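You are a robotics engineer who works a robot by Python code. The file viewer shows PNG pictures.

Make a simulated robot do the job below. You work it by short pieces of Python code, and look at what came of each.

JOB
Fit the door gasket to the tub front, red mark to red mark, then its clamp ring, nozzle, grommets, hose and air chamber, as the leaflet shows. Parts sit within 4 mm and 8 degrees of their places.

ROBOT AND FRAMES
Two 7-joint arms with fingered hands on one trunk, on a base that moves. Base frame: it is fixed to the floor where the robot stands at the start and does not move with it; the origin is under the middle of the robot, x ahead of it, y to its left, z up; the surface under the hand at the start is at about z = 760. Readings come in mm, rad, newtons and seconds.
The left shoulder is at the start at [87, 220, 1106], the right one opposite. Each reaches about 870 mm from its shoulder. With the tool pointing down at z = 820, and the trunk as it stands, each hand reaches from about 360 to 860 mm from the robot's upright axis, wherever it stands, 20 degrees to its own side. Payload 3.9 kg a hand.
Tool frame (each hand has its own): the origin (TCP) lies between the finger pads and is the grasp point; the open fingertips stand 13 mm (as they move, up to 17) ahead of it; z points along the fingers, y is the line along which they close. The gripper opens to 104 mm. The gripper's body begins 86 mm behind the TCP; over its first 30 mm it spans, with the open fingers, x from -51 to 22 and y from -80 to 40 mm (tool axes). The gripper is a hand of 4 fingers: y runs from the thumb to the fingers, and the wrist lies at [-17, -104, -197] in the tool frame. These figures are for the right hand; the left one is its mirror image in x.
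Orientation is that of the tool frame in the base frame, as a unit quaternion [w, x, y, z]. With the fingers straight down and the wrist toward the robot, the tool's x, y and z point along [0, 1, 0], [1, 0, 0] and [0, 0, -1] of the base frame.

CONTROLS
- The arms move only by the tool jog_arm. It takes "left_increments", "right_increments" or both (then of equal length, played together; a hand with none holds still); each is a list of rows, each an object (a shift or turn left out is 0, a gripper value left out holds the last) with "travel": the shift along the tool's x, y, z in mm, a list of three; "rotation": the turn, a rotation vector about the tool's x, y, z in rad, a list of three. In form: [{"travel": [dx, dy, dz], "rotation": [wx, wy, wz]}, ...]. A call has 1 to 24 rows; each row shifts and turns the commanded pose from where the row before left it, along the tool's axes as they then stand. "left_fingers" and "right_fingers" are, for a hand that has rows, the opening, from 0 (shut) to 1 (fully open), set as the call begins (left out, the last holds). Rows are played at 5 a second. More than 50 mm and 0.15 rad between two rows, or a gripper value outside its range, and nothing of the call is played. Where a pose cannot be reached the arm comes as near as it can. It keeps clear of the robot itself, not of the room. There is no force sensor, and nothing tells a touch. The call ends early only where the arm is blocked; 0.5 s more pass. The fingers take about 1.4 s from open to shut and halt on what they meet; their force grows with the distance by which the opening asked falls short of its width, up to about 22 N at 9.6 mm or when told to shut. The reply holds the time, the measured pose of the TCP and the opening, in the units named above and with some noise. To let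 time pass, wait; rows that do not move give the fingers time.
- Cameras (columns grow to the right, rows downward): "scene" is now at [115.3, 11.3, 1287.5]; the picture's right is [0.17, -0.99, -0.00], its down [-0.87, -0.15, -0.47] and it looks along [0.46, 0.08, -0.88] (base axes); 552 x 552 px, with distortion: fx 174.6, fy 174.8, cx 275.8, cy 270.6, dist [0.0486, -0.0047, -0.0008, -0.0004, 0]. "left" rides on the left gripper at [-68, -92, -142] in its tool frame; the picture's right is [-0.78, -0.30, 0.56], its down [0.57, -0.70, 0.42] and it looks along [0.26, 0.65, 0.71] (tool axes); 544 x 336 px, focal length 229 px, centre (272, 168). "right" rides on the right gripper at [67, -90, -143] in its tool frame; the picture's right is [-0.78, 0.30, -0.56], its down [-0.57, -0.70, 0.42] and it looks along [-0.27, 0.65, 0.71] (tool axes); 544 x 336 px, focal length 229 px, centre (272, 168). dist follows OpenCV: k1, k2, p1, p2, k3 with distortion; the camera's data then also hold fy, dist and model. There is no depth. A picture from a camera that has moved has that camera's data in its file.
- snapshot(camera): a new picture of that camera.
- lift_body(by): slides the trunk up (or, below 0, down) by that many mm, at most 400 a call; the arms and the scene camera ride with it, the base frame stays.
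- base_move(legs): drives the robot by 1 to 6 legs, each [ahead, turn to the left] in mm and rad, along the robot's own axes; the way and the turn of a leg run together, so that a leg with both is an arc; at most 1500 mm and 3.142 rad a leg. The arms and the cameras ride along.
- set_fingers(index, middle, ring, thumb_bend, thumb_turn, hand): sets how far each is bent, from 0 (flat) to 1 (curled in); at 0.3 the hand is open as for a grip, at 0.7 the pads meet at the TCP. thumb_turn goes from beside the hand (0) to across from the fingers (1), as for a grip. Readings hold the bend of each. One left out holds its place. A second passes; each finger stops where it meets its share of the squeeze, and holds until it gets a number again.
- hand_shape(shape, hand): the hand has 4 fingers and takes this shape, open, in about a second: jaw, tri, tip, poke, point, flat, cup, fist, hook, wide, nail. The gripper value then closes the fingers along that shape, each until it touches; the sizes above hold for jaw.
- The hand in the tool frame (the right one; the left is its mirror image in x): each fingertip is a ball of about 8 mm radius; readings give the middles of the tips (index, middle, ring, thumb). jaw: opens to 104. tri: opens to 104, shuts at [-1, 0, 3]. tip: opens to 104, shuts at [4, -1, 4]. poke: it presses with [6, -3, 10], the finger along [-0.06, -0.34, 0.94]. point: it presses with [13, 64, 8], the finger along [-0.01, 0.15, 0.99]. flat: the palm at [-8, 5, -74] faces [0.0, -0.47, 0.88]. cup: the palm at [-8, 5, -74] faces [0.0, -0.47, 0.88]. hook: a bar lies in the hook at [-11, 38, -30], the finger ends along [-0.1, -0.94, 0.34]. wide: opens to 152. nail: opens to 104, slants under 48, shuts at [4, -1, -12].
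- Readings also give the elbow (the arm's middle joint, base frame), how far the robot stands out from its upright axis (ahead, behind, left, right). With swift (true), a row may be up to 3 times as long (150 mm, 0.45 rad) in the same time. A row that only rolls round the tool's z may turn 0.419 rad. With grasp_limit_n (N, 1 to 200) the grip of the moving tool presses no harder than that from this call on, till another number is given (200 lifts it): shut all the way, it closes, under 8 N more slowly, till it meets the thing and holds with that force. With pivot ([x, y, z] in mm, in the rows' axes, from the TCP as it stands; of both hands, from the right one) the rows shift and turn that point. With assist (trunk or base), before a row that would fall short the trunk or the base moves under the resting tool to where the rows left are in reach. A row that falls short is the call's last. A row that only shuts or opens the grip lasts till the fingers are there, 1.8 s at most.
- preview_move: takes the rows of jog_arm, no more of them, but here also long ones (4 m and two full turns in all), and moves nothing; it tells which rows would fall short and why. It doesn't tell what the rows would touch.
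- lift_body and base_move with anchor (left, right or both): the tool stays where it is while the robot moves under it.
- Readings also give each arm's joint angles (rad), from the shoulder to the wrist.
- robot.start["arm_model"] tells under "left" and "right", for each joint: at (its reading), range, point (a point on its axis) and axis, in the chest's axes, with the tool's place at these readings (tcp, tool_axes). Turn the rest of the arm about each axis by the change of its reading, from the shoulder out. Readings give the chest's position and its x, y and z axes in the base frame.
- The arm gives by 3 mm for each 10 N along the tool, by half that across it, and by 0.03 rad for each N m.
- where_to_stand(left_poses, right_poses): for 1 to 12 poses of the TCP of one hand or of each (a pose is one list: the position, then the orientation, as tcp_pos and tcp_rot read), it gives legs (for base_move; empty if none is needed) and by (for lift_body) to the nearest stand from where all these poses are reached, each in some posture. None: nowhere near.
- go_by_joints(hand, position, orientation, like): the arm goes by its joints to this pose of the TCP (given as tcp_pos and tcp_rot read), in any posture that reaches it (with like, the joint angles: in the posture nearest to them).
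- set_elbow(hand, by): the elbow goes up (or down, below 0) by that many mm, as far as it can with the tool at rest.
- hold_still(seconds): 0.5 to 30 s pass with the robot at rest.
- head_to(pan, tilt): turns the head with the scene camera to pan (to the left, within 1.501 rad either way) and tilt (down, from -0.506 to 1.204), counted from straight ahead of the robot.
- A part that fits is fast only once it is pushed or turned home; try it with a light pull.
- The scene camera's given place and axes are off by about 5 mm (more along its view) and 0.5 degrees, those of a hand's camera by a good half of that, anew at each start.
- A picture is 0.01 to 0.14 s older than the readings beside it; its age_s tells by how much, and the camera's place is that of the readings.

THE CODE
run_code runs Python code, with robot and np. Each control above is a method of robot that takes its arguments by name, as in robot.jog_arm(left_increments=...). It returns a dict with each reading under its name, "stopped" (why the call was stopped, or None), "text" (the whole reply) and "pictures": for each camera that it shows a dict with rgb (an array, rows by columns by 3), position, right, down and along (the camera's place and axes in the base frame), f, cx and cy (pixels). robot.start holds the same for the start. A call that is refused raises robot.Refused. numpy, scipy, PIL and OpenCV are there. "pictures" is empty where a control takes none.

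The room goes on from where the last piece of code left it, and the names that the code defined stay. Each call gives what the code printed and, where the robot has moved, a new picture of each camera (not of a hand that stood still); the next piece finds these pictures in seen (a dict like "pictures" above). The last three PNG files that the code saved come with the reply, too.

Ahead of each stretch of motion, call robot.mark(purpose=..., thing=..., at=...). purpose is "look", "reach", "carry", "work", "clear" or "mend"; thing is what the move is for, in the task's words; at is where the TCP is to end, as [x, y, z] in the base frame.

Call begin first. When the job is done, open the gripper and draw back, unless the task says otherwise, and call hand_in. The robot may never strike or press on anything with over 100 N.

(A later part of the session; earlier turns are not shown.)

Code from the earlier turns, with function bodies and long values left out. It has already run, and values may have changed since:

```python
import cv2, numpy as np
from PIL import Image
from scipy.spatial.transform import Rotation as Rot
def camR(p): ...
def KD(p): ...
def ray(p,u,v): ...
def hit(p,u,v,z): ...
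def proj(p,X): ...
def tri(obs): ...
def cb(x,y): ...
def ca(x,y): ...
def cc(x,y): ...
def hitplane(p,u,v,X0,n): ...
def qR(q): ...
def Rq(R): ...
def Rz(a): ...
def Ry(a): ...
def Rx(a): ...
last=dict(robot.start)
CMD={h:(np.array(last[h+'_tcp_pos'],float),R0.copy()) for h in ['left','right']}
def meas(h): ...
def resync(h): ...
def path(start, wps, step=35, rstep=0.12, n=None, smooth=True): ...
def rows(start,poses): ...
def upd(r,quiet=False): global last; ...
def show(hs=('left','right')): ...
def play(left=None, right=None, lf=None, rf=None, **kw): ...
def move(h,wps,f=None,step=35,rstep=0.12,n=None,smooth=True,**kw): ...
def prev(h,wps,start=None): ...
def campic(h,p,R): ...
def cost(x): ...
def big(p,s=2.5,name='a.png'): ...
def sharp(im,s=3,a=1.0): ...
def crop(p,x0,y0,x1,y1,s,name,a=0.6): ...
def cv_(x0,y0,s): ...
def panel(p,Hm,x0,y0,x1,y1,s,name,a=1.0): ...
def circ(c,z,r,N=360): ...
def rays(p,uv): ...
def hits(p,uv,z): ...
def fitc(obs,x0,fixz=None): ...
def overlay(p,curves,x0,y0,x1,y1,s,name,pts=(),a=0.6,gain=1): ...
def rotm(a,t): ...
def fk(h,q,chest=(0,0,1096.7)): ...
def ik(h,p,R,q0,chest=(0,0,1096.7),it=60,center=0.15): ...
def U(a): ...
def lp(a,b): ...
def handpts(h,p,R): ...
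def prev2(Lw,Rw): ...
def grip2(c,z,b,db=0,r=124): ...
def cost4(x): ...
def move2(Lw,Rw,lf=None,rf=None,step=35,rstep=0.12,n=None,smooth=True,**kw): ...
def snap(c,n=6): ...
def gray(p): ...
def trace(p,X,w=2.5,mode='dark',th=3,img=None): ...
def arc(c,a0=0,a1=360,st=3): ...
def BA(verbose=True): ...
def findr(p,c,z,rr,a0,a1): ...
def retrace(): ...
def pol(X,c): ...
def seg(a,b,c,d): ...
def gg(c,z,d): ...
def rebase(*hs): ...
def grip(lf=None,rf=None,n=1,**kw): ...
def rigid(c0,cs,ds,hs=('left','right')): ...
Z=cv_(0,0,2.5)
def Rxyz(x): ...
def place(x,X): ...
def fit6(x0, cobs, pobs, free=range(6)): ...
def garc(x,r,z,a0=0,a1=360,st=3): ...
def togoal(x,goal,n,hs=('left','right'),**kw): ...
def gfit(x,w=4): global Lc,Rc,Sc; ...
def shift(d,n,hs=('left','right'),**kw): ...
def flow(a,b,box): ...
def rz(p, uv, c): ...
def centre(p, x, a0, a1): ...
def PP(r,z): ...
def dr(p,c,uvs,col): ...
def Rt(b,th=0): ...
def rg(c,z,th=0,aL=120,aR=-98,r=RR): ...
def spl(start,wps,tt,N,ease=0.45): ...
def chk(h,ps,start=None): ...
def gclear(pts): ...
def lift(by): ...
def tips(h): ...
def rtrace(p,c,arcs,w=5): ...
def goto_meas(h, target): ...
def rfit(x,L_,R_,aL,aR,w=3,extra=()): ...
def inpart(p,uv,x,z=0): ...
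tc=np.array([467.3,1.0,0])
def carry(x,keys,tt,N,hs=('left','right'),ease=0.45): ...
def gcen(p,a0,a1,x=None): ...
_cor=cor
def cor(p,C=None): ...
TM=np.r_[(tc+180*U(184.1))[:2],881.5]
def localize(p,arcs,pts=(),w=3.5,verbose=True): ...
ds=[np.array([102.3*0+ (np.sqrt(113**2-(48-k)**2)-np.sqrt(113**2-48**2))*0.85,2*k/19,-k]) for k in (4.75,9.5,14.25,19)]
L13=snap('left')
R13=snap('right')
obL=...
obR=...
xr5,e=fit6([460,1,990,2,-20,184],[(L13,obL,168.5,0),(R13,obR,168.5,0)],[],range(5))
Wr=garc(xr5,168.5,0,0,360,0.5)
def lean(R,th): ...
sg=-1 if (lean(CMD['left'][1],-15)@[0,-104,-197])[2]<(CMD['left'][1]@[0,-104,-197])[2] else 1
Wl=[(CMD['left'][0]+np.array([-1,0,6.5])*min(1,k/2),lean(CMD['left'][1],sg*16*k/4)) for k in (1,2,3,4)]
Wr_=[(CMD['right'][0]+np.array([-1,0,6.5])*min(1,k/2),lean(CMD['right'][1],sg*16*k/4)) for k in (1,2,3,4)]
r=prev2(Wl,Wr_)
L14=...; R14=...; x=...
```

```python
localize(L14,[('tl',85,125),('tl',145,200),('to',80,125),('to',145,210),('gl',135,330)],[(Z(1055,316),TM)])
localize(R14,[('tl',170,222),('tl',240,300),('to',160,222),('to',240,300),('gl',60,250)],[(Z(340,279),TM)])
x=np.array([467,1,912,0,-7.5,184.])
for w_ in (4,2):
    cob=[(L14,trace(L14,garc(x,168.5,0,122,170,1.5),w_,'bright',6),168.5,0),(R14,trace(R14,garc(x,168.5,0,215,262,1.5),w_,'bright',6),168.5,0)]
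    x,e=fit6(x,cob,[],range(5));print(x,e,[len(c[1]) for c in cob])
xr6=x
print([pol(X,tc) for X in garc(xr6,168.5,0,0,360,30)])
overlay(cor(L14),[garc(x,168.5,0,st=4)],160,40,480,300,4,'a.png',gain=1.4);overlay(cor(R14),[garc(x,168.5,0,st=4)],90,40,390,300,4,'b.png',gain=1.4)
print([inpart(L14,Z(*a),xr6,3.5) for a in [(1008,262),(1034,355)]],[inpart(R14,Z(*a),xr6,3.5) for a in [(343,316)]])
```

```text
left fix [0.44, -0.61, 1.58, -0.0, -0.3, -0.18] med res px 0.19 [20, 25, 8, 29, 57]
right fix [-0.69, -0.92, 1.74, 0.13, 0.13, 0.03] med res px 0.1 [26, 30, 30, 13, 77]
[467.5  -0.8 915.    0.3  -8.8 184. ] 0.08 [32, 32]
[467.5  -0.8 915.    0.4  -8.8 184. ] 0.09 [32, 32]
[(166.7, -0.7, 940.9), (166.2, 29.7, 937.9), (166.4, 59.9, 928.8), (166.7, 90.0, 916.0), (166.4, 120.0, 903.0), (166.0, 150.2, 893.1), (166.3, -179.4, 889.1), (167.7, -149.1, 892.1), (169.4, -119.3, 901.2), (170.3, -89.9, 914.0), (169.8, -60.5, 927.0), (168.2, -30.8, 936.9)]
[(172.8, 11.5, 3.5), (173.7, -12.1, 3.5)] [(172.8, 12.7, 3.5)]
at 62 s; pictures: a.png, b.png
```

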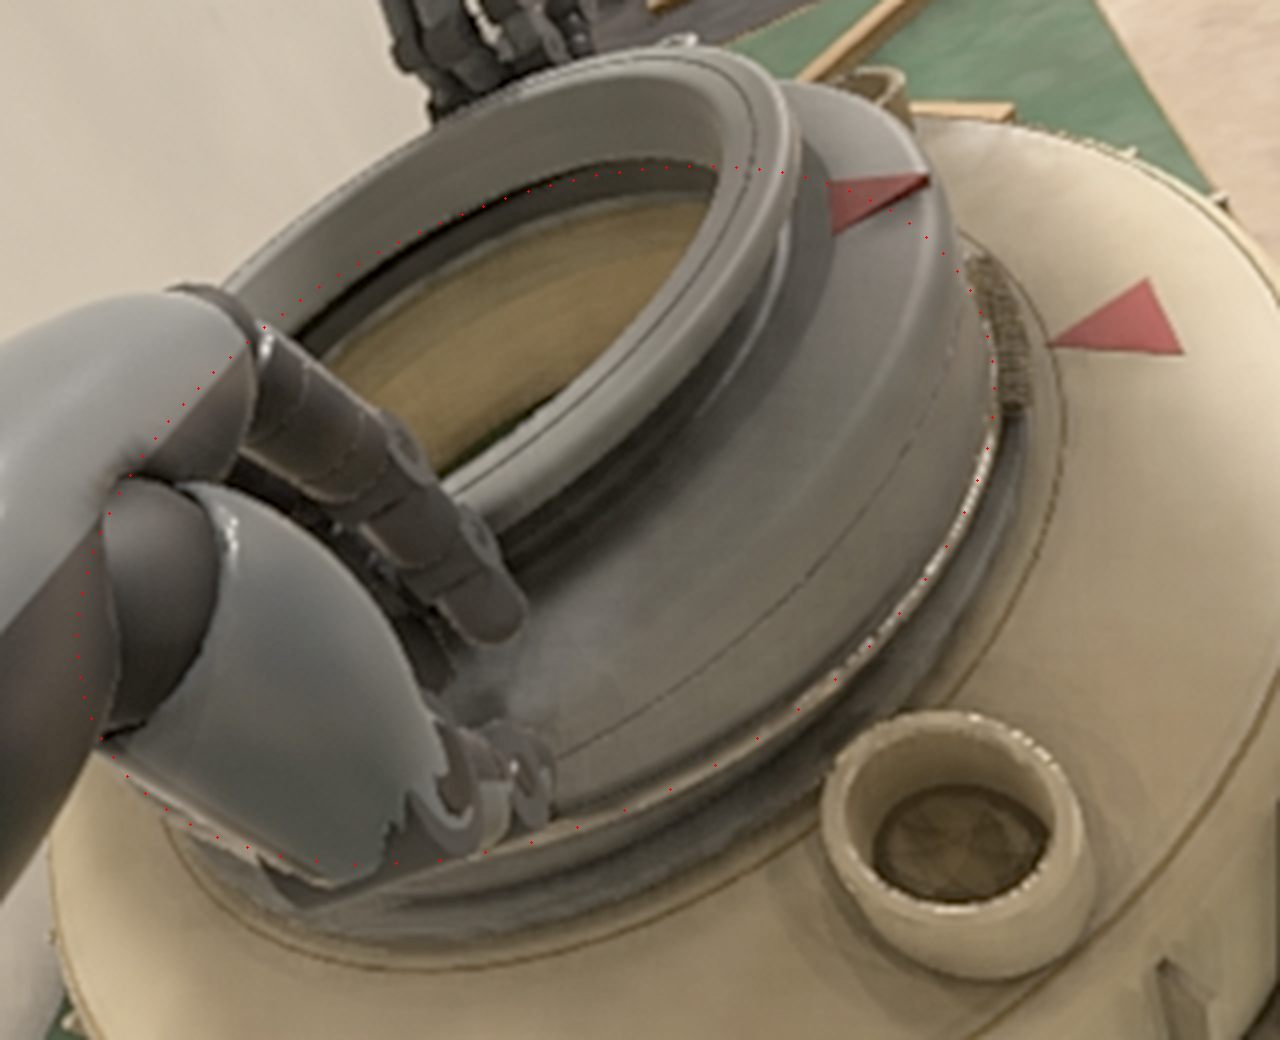

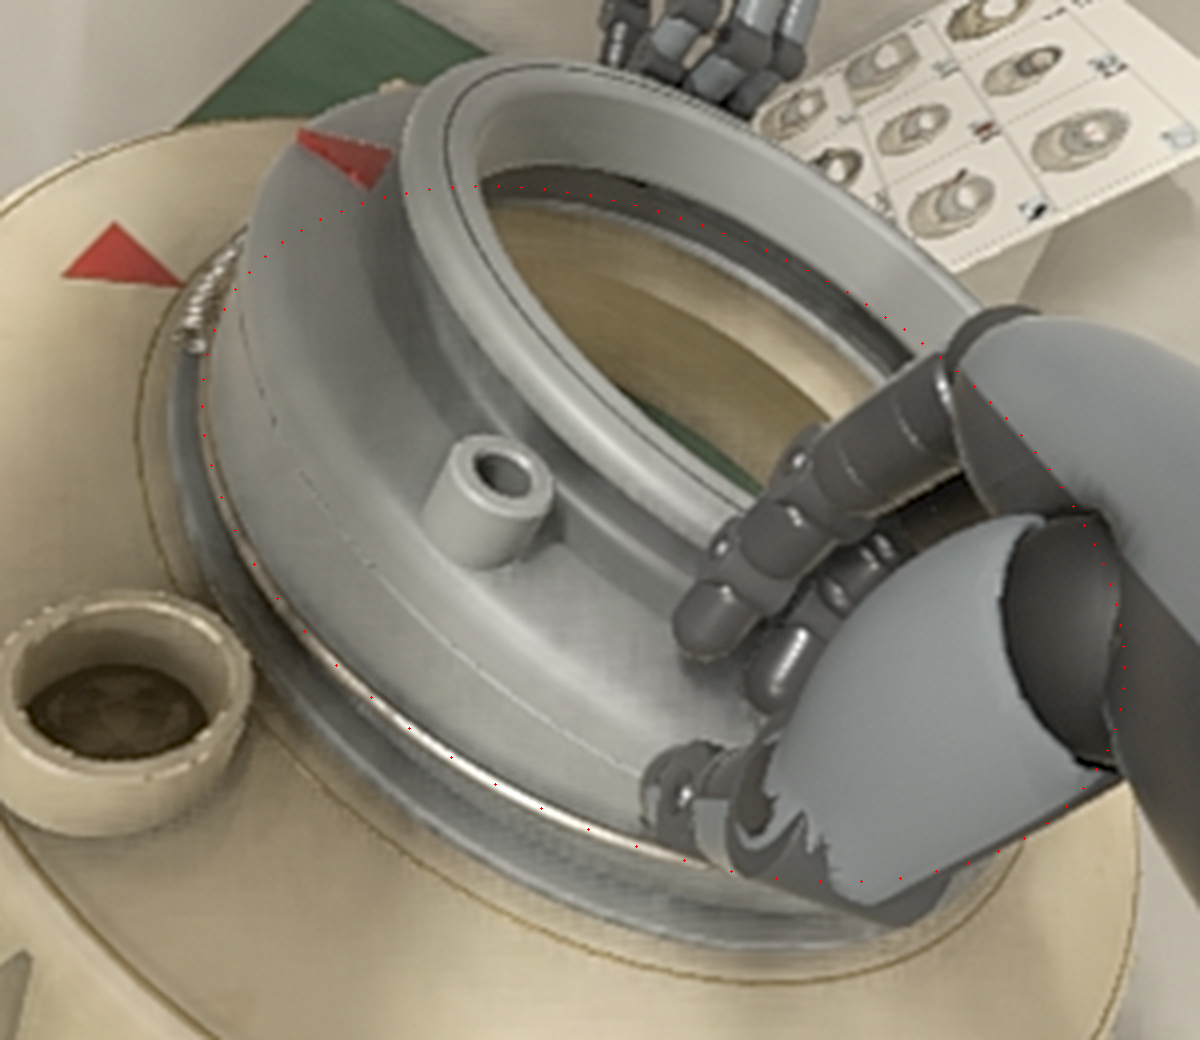

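```python
def presspose(h,a,r,z,b,th=10,tip=None):
    R=Rt(b,th);tip=np.array([-13 if h=='left' else 13,63,0.]) if tip is None else np.array(tip)
    return (tc+r*U(a)+[0,0,z]-R@tip,R)
pl_=presspose('left',70,174,965,-75);pr_=presspose('right',-70,174,965,75)
Lw=[(CMD['left'][0]+22*U(117)+[0,0,8],CMD['left'][1]),(tc+222*U(100)+[0,0,972],Rt(-68,12)),pl_]
Rw=[(CMD['right'][0]+22*U(-99)+[0,0,8],CMD['right'][1]),(tc+220*U(-90)+[0,0,968],Rt(78,12)),pr_]
WL=spl(CMD['left'],Lw,[0,.25,.6,1],9);WR=spl(CMD['right'],Rw,[0,.3,.65,1],9);chk('left',WL);chk('right',WR)
r=prev2(WL,WR)
if 'every row' in r['text']:
    robot.mark(purpose='reach',thing='clamp ring',at=[float(a) for a in pr_[0]])
    play(WL,WR)
    for h in ('left','right'):
        upd(robot.hand_shape(shape='point',hand=h));print(h,last[h+'_fingertips'],[pol(X,tc) for X in tips(h)])
    L15=snap('left');R15=snap('right')
    overlay(cor(L15),[garc(xr6,168.5,0,st=4)],0,0,544,336,2.5,'a.png',gain=1.3,pts=tips('left')[:1]);overlay(cor(R15),[garc(xr6,168.5,0,st=4)],0,0,544,336,2.5,'b.png',gain=1.3,pts=tips('right')[:1])
```

```text
left 9 max step 30.8 0.068
right 9 max step 18.9 0.051
every row is in reach
left fingertips at the last pose, as now bent (base frame): [[520.0, 209.0, 952.0], [538.0, 217.0, 952.0], [558.0, 219.0, 955.0], [519.0, 244.0, 947.0]]
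right fingertips at the last pose, as now bent (base frame): [[517.0, -206.0, 954.0], [535.0, -214.0, 955.0], [555.0, -217.0, 957.0], [516.0, -242.0, 949.0]]
left [523.3 228.  953.7] err [-0.   0.2 -0.4] rot err deg [ 0.1  0.2 -0. ] w 17.6 q [1.13, 1.22, -1.96, 1.48, 0.02, 0.59, 0.98] elb [261.8, 452.1, 1361.1]
right [ 520.1 -225.7  953.5] err [-3.2  0.1 -0.6] rot err deg [-0.  0.  0.] w 17.2 q [0.42, 1.08, -0.71, 1.67, 1.86, -0.87, -1.13] elb [188.6, -460.9, 1251.0]
left [[-13.3, 65.0, -1.2], [10.6, -7.1, -53.3], [29.6, -11.3, -56.1], [-20.5, 32.3, -27.2]] [(172.5, 69.6, 965.7), (253.0, 75.7, 1004.7), (266.7, 72.6, 1006.7), (200.1, 77.4, 985.8)]
right [[12.8, 64.2, 0.3], [-10.7, -7.9, -53.7], [-30.5, -9.3, -59.3], [21.0, 30.8, -25.8]] [(172.0, -70.0, 965.0), (252.7, -76.1, 1005.7), (264.9, -72.6, 1011.0), (199.9, -78.1, 984.9)]
at 68 s; pictures: scene, right, left, a.png, b.png
```

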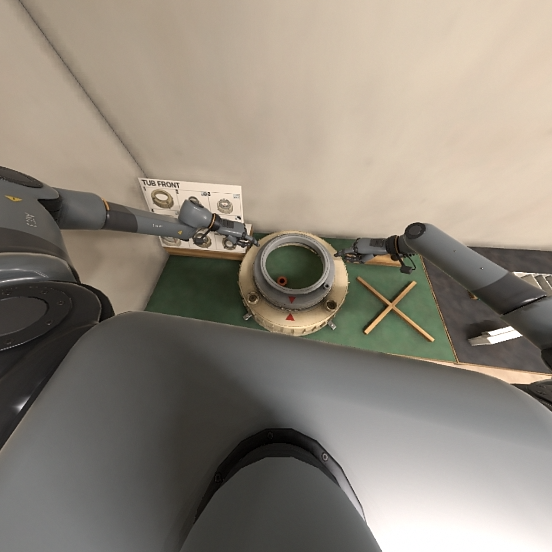

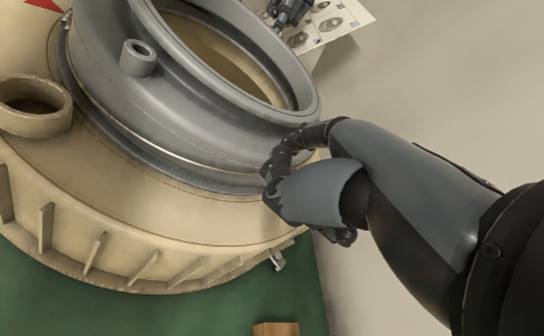

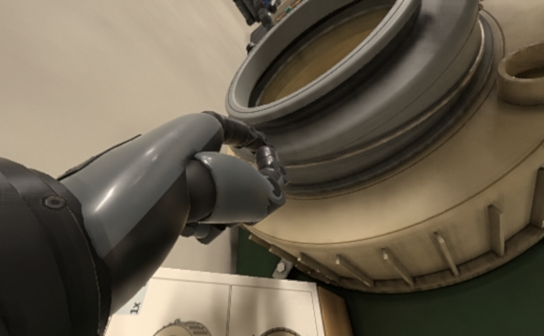

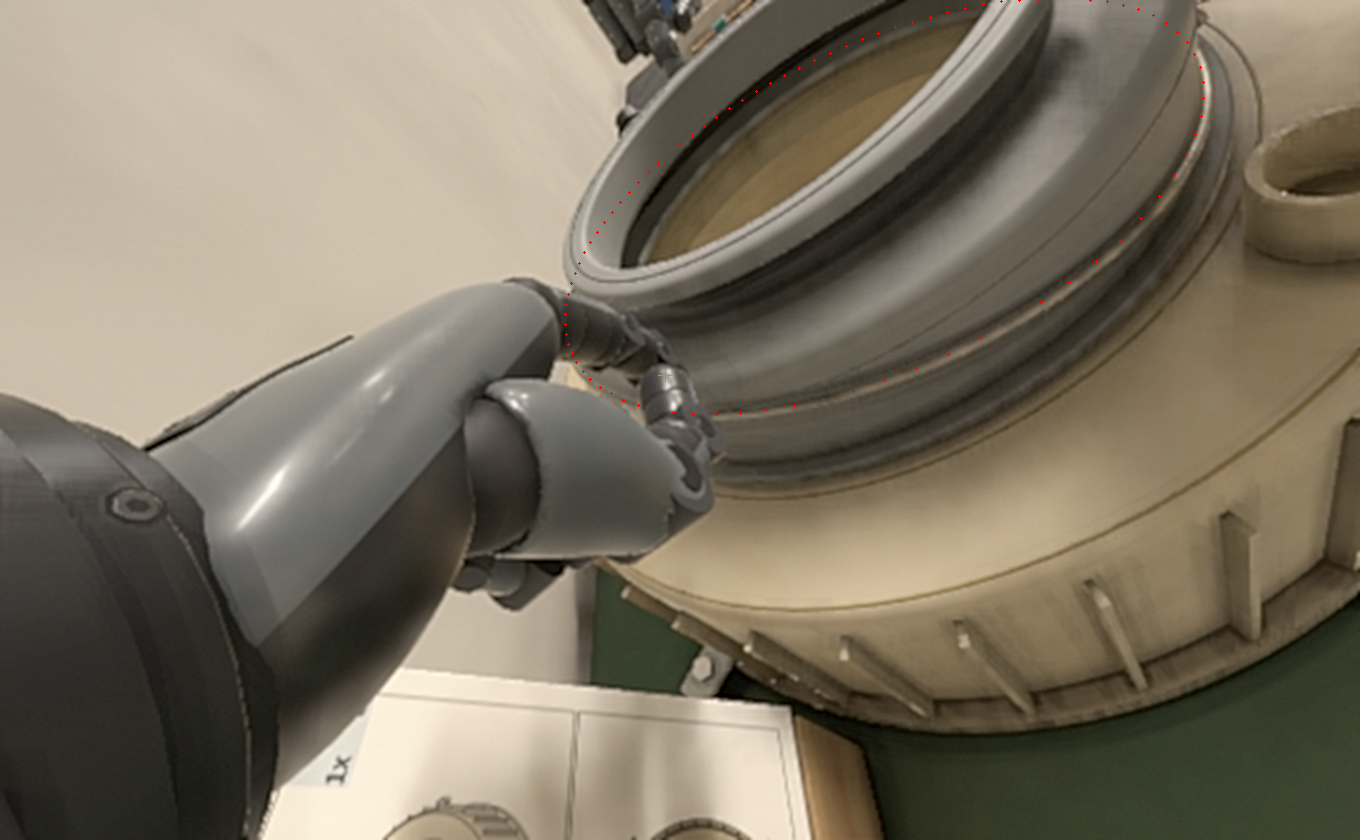

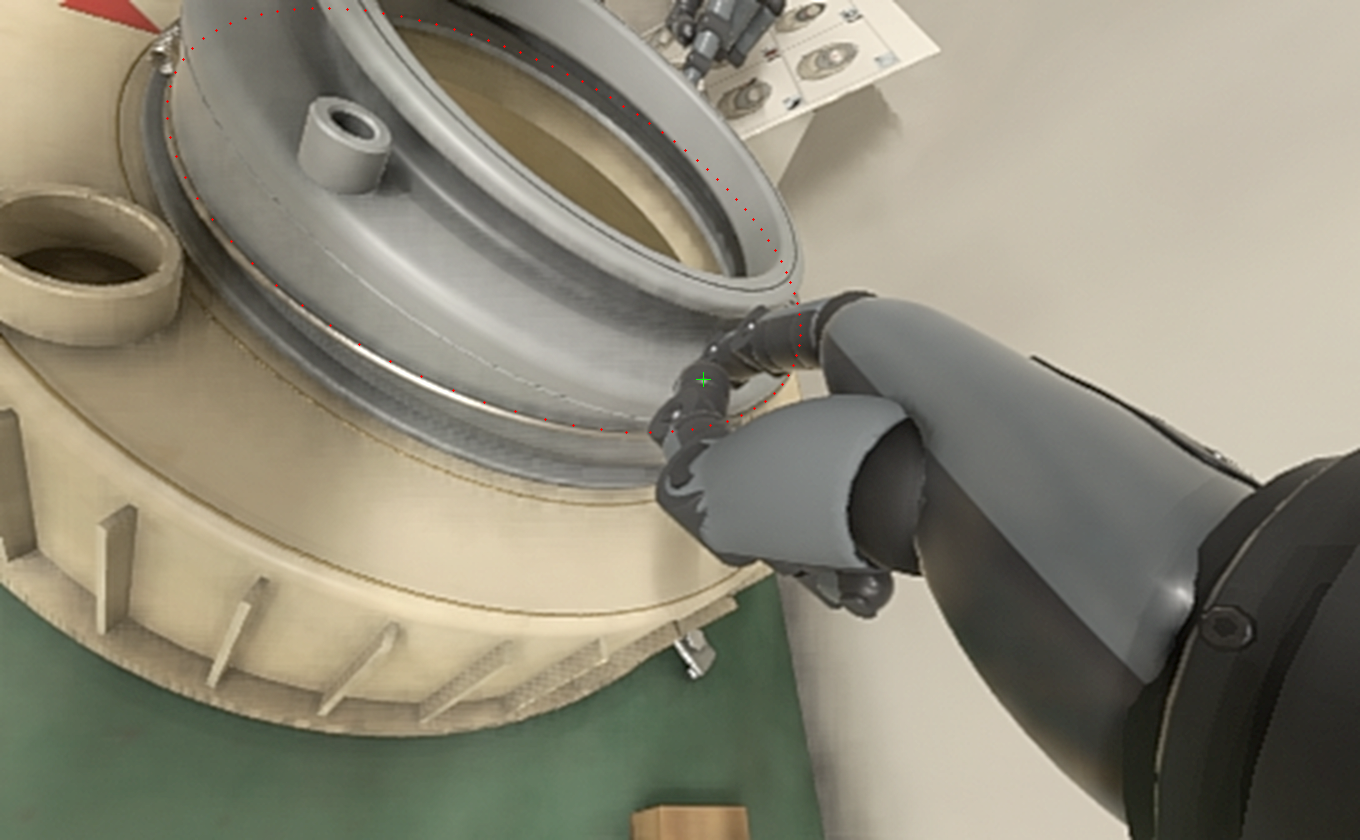

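```python
robot.mark(purpose='work',thing='clamp ring',at=[523,-226,882])
def stepsz(dzs,hs=('left','right'),dxy=(0,0)):
    W_={h:[(CMD[h][0]+np.array([dxy[0],dxy[1],d]),CMD[h][1]) for d in dzs] for h in hs}
    return play(W_.get('left'),W_.get('right'))
stepsz([-10,-20,-28,-33,-37,-40])
print([pol(tips(h)[0],tc) for h in ('left','right')],last['left_fingertips'][0],last['right_fingertips'][0])
L16=snap('left');R16=snap('right')
x0=np.array([tc[0],tc[1],889,0,0,184.])
overlay(cor(L16),[garc(xr6,168.5,0,st=4),garc(x0,168.5,0,st=4)],200,0,544,250,4,'a.png',gain=1.3,pts=tips('left')[:1]);overlay(cor(R16),[garc(xr6,168.5,0,st=4),garc(x0,168.5,0,st=4)],0,0,344,250,4,'b.png',gain=1.3,pts=tips('right')[:1])
```

```text
left [523.4 227.  912. ] err [ 0.1 -0.8 -2.1] rot err deg [ 0.1  0.2 -0. ] w 95.9 q [1.03, 1.14, -1.93, 1.38, 0.06, 0.6, 0.91] elb [267.2, 442.1, 1329.9]
right [ 520.  -225.8  916.3] err [-3.3 -0.   2.2] rot err deg [-0.   0.2 -0.1] w 95.9 q [0.4, 1.0, -0.73, 1.57, 1.84, -0.86, -1.21] elb [187.6, -447.0, 1229.8]
[(174.5, 70.2, 922.4), (174.3, -71.3, 926.6)] [-13.0, 61.5, 0.1] [13.1, 61.2, 0.3]
at 69 s; pictures: scene, right, left, a.png, b.png
```

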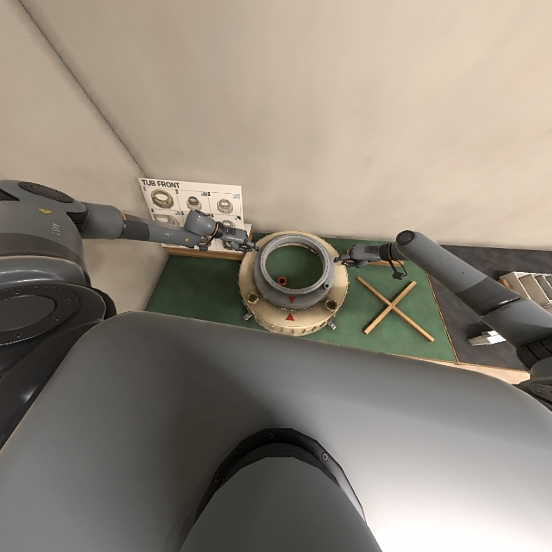

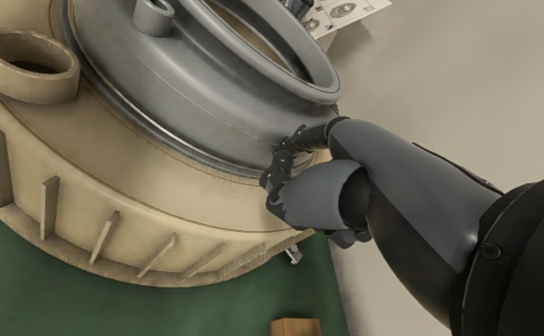

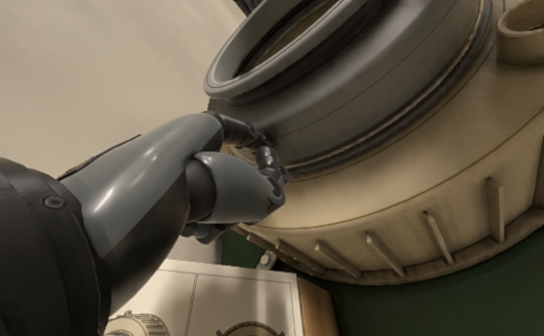

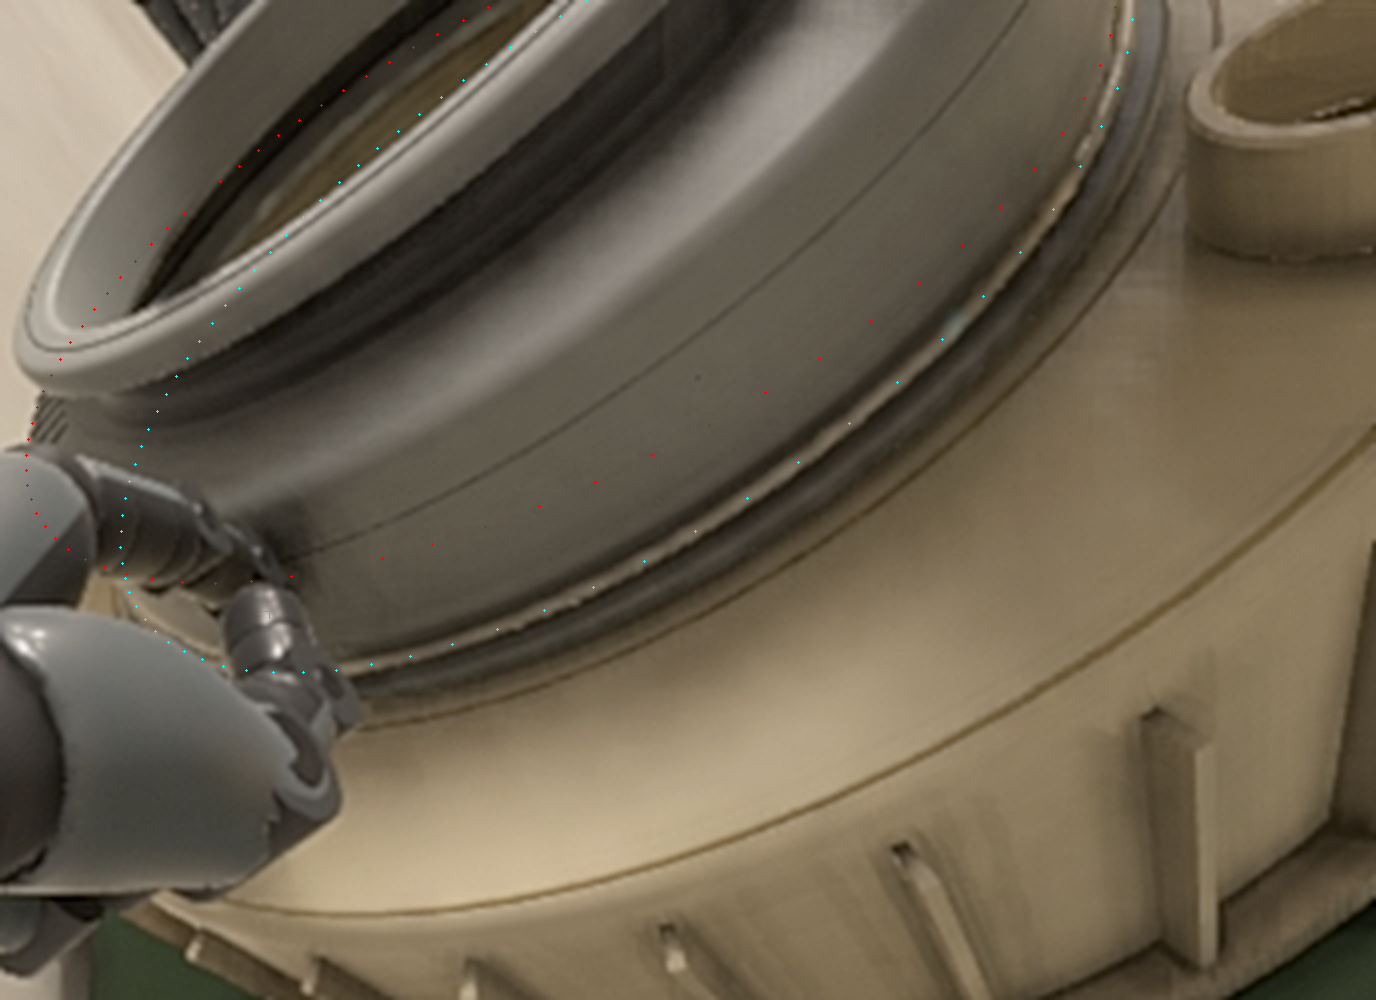

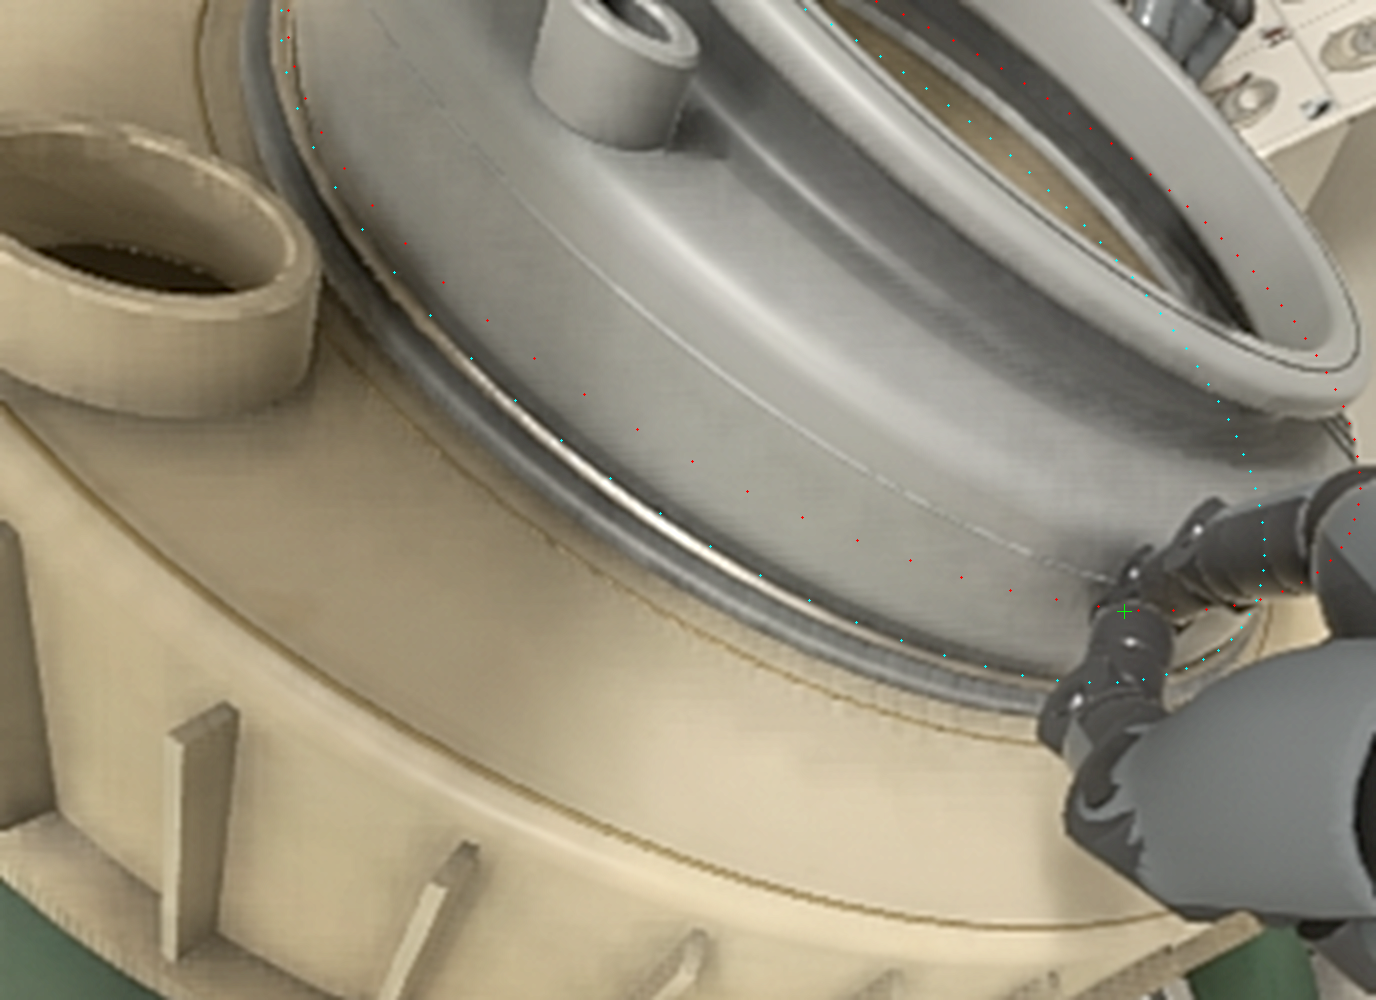

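```python
offL=CMD['left'][0]-meas('left')[0];offR=CMD['right'][0]-meas('right')[0];print(offL,offR)
offL=np.array([0,0,1.]);offR=np.array([3.,0,-1])
def pp(h,a,r,z):
    s=1 if h=='left' else -1
    p,R=presspose(h,s*a,r,z,-75*s,10,[-13*s,64.4,-0.3]);return (p+(offL if h=='left' else offR),R)
ks=[(74,174.5,919),(79,175,913),(84,174.5,907),(87,173.5,902),(88,173,898),(88,173,895),(88,173,892.5),(88,173,890.5)]
play([pp('left',*k) for k in ks],[pp('right',*k) for k in ks])
print([pol(tips(h)[0],tc) for h in ('left','right')],last['left_fingertips'][0],last['right_fingertips'][0])
L17=snap('left');R17=snap('right')
overlay(cor(L17),[garc(x0,168.5,0,st=4)],200,0,544,250,4,'a.png',gain=1.5,pts=tips('left')[:1]);overlay(cor(R17),[garc(x0,168.5,0,st=4)],0,0,344,250,4,'b.png',gain=1.3,pts=tips('right')[:1])
```

```text
[-0.1  0.8  2.1] [ 3.3  0.  -2.2]
left [469.4 240.6 883.5] err [-0.1  2.1  3.5] rot err deg [-0.6 -0.1  0.1] w 0.0 q [0.87, 1.2, -1.85, 1.47, 0.09, 0.55, 0.77] elb [235.5, 461.1, 1316.4]
right [ 468.5 -235.5  880.7] err [-4.   1.   2.7] rot err deg [ 0.9 -0.1 -0.1] w 95.9 q [0.26, 1.04, -0.72, 1.63, 1.87, -0.79, -1.31] elb [153.3, -457.1, 1232.0]
[(176.5, 88.2, 896.0), (173.2, -88.4, 891.8)] [-13.1, 63.2, -0.8] [13.1, 63.1, 0.8]
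at 71 s; pictures: scene, right, left, a.png, b.png
```

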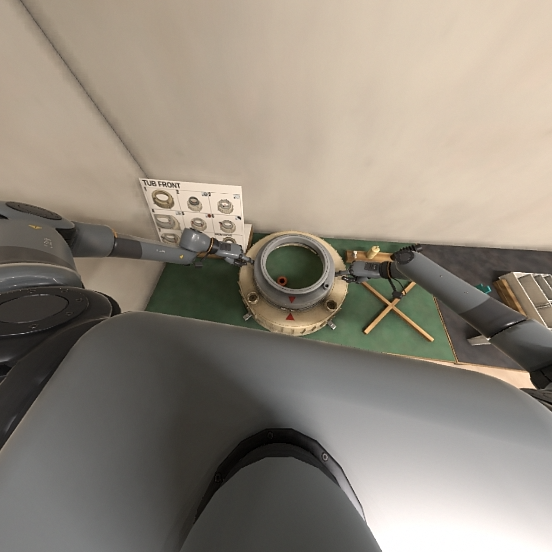

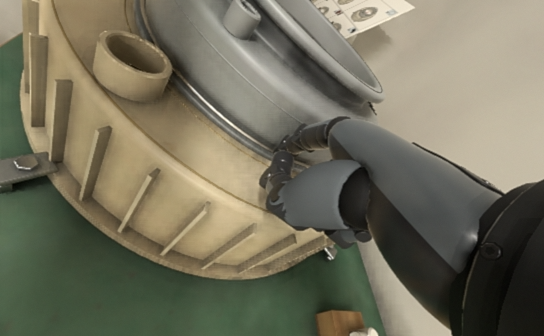

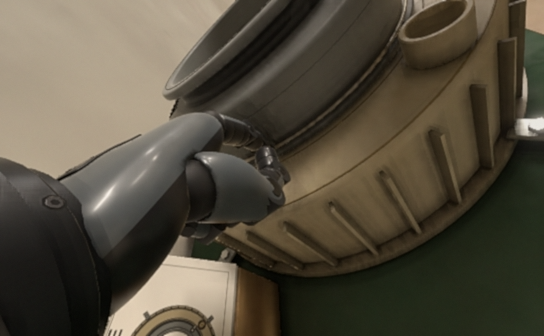

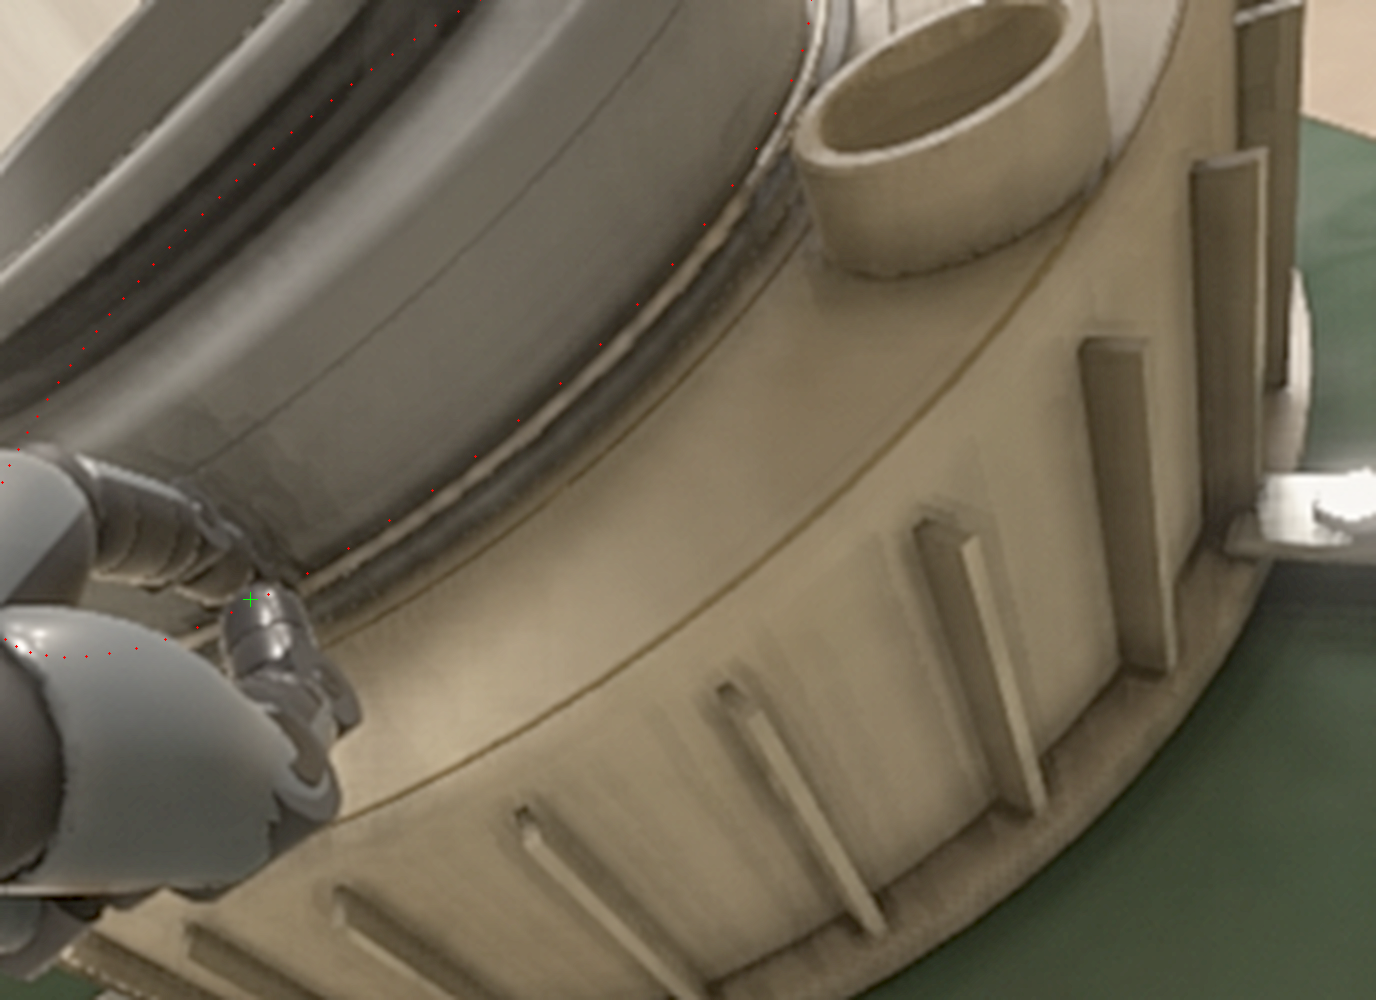

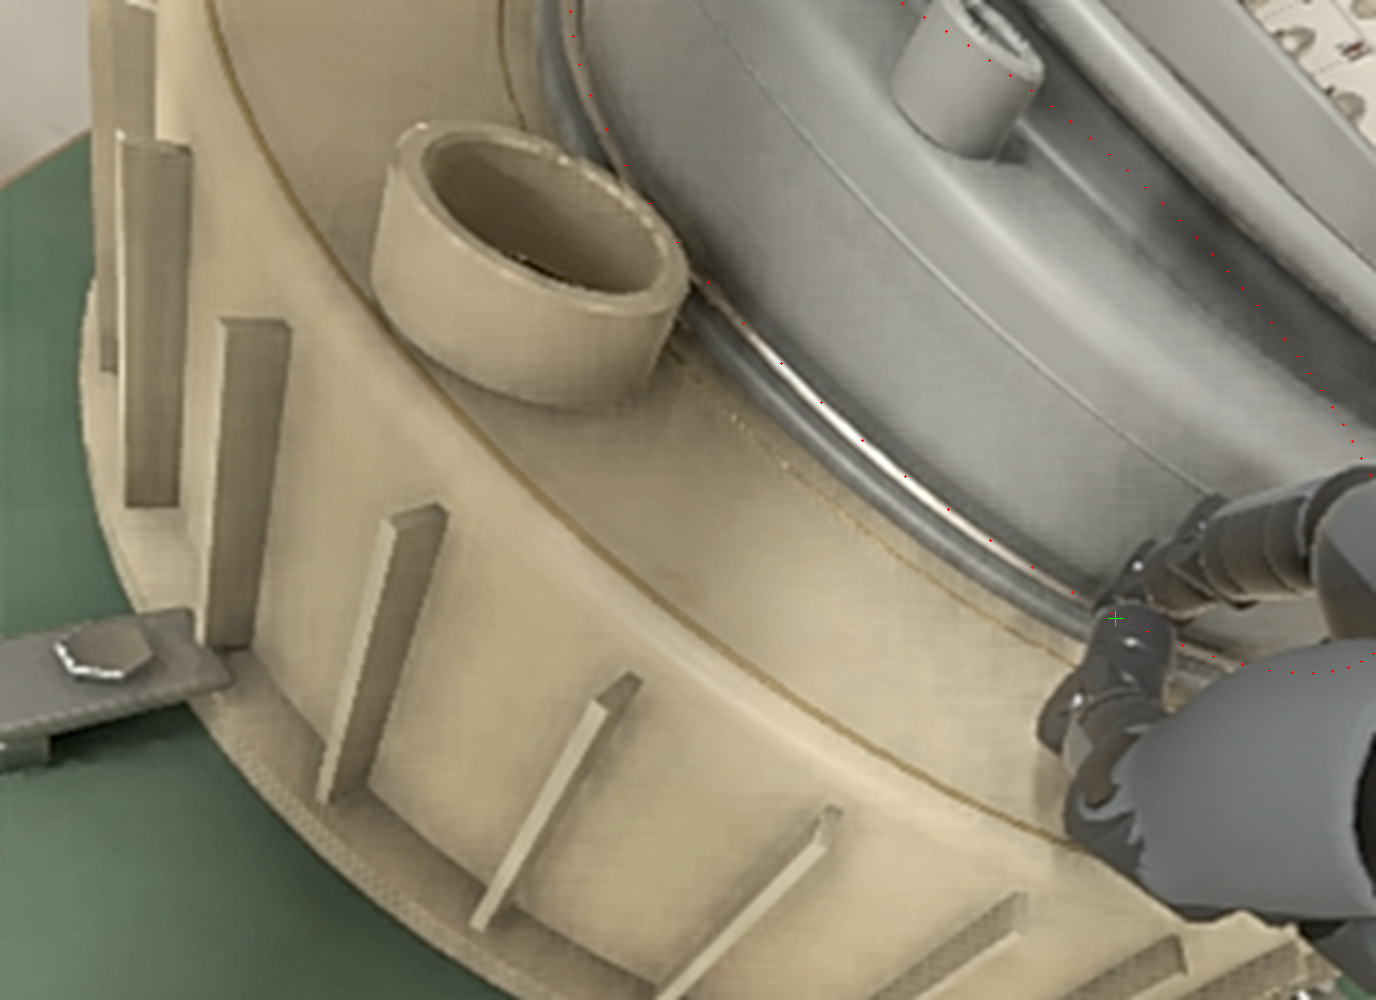

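```python
def truepose(p):
    # hand pose implied by the registered picture
    h=p['cam'];q0=_cor(p);q=cor(p);D=camR(q)@camR(q0).T
    return lambda X: q['position']+(np.atleast_2d(X)-q0['position'])@D.T
for Lx,Rx_ in ((L16,R16),(L17,R17)):
    localize(Lx,[('tl',80,122),('to',72,128),('gl',20,130)],w=4)
    localize(Rx_,[('tl',242,280),('to',232,288),('gl',235,340)],w=4)
    for p,a0,a1 in ((Lx,96,150),(Rx_,215,262)):
        tr=trace(p,garc(x0,168.5,0,a0,a1,1.5),4,'bright',5)
        q=cor(p);d=rays(q,tr);o=q['position']
        zs=[]
        for di in d:
            tt_=np.linspace(100,400,3000)[:,None];X=o+di*tt_;rr_=np.linalg.norm(X[:,:2]-tc[:2],axis=1);i=np.argmax(rr_<168.5)
            zs.append(X[i,2] if i else np.nan)
        print(p['cam'],'wire z if r=168.5',np.round(zs[::3],1))
for h,p in (('left',L17),('right',R17)): print(h,pol(truepose(p)(tips(h)[0])[0],tc))
crop(L17,230,110,330,200,10,'a.png');crop(R17,230,110,330,200,10,'b.png')
```

```text
left fix [-0.87, -3.56, 0.35, -0.67, 0.08, 0.24] med res px 0.23 [21, 24, 45]
right fix [0.85, -2.47, 1.3, -0.09, -0.08, 0.1] med res px 0.14 [19, 25, 47]
left wire z if r=168.5 [890.9 890.9 890.7 890.6 890.8 890.4 890.5 890.8 891.  892.8 894.3 895.8]
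right wire z if r=168.5 [891.7 890.4 890.1 890.1 889.9 890.2 890.4 890.3 890.2 889.9 890. ]
left fix [-8.2, -1.2, 4.25, -0.41, -0.14, 1.76] med res px 0.2 [14, 19, 25]
right fix [1.63, -2.2, 2.33, -0.68, 0.23, -0.77] med res px 0.22 [10, 20, 42]
left wire z if r=168.5 [889.1 888.9 888.8 888.5 888.6 888.5 888.6 888.4 888.7 889.8 890.4 891.5]
right wire z if r=168.5 [889.1 888.9 885.4 885.1 888.6 888.8 888.7 888.6 888.7 888.6]
left (174.2, 85.3, 898.3)
right (171.9, -87.4, 891.7)
at 71 s; pictures: a.png, b.png
```

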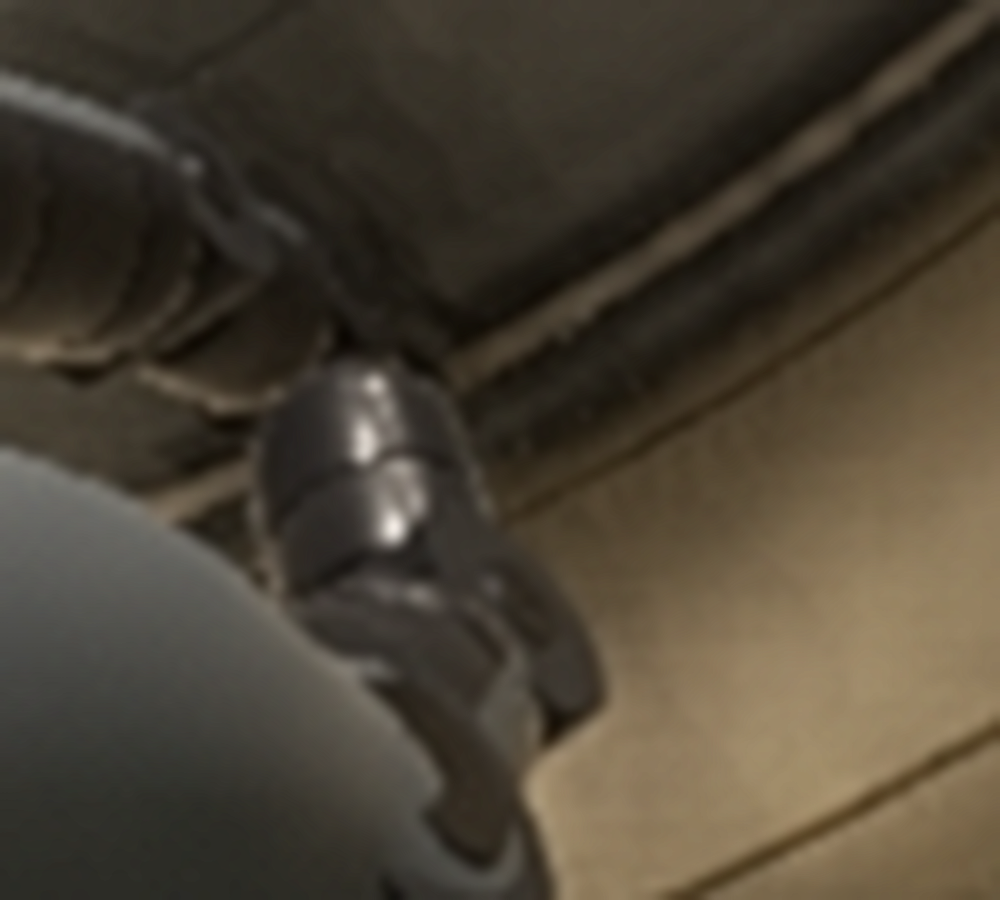

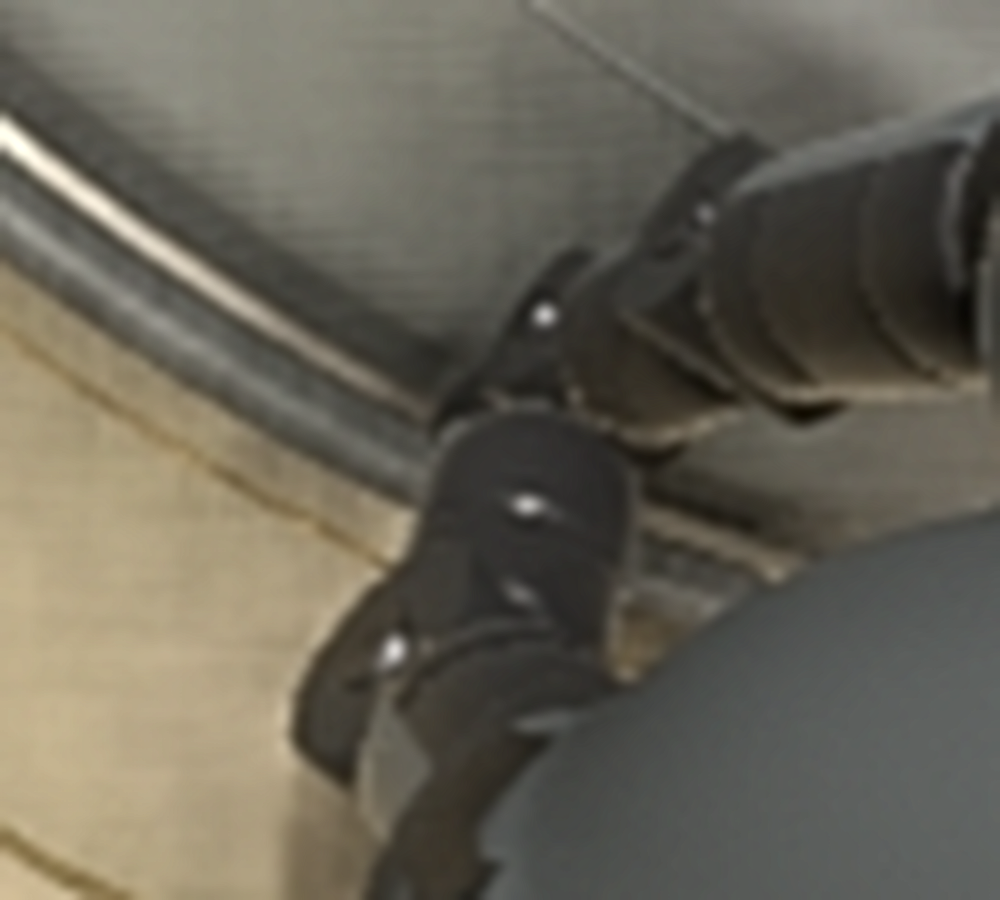

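```python
stepsz([-1.5,-2.5])
L18=snap('left');R18=snap('right')
print([pol(tips(h)[0],tc) for h in ('left','right')],last['left_fingertips'][0],last['right_fingertips'][0])
robot.mark(purpose='clear',thing='clamp ring',at=[472,-240,900])
play([pp('left',88,174,896),pp('left',88,176,905),pp('left',88,178,912)],[pp('right',88,174,896),pp('right',88,176,905),pp('right',88,178,912)])
L19=snap('left');R19=snap('right')
def unroll(p,a0,a1,name=None):
    # strip in (angle, height) on the cylinder r=168.5
    q=cor(p);A_=np.radians(np.linspace(a0,a1,330));Zs=np.linspace(945,855,450)
    X=np.stack([np.tile(tc[0]+168.5*np.cos(A_),(len(Zs),1)),np.tile(tc[1]+168.5*np.sin(A_),(len(Zs),1)),np.tile(Zs[:,None],(1,len(A_)))],-1).reshape(-1,3)
    uv=proj(q,X).reshape(len(Zs),len(A_),2).astype(np.float32)
    return cv2.remap(p['rgb'],uv[...,0],uv[...,1],cv2.INTER_CUBIC),Zs
rowsI=[]
for ps,a0,a1 in (((L16,L17,L18,L19),104,118),((R16,R17,R18,R19),250,262)):
    ims=[]
    for p in ps:
        p.pop('fix',None);im,Zs=unroll(p,a0,a1);ims.append((255*(im/255.)**0.6).astype(np.uint8))
        v=cv2.cvtColor(im,cv2.COLOR_RGB2GRAY).astype(float).mean(1);from scipy.ndimage import gaussian_filter1d as gf
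        d=gf(v,3)-gf(v,14)
        def pk(lo,hi,sg): m=(Zs>lo)&(Zs<hi);return round(float(Zs[m][np.argmax(sg*d[m])]),1)
        w_=pk(884,896,1);print(p['cam'],'wire',w_,'skirt seam',pk(925,942,-1 if p['cam']=='left' else 1),'tub seam',pk(w_-24,w_-13,-1))
    rowsI.append(np.hstack(ims))
Image.fromarray(np.vstack(rowsI)).save('a.png')
```

```text
left [469.2 241.1 883. ] err [-0.3  2.6  5.5] rot err deg [-1.  -0.2  0.1] w 0.0 q [0.87, 1.2, -1.85, 1.46, 0.09, 0.56, 0.76] elb [235.2, 461.0, 1314.2]
right [ 468.6 -235.7  880.2] err [-3.9  0.8  4.7] rot err deg [ 1.  -0.2  0.1] w 0.0 q [0.26, 1.04, -0.72, 1.62, 1.88, -0.8, -1.32] elb [154.5, -458.2, 1231.5]
[(175.5, 88.3, 895.3), (173.4, -88.5, 891.5)] [-13.8, 64.4, 0.0] [13.1, 63.1, 0.8]
left [468.8 243.3 902.6] err [-0.9 -0.2  1.1] rot err deg [ 0.3  0.2 -0. ] w 0.0 q [0.92, 1.26, -1.88, 1.53, 0.05, 0.53, 0.82] elb [231.6, 468.1, 1336.7]
right [ 470.8 -240.1  899.3] err [-1.9  1.4 -0.2] rot err deg [-0.2  0.1  0.1] w 0.0 q [0.26, 1.09, -0.7, 1.7, 1.86, -0.79, -1.25] elb [154.8, -468.1, 1242.0]
left wire 888.9 skirt seam 930.6 tub seam 873.4
left wire 885.1 skirt seam 939.2 tub seam 866.4
left wire 888.5 skirt seam 930.2 tub seam 870.0
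left wire 886.3 skirt seam 928.4 tub seam 866.2
right wire 886.7 skirt seam 928.8 tub seam 873.2
right wire 888.1 skirt seam 930.2 tub seam 869.8
right wire 884.7 skirt seam 941.2 tub seam 866.4
right wire 885.9 skirt seam 928.6 tub seam 866.2
at 73 s; pictures: scene, right, left, a.png
```

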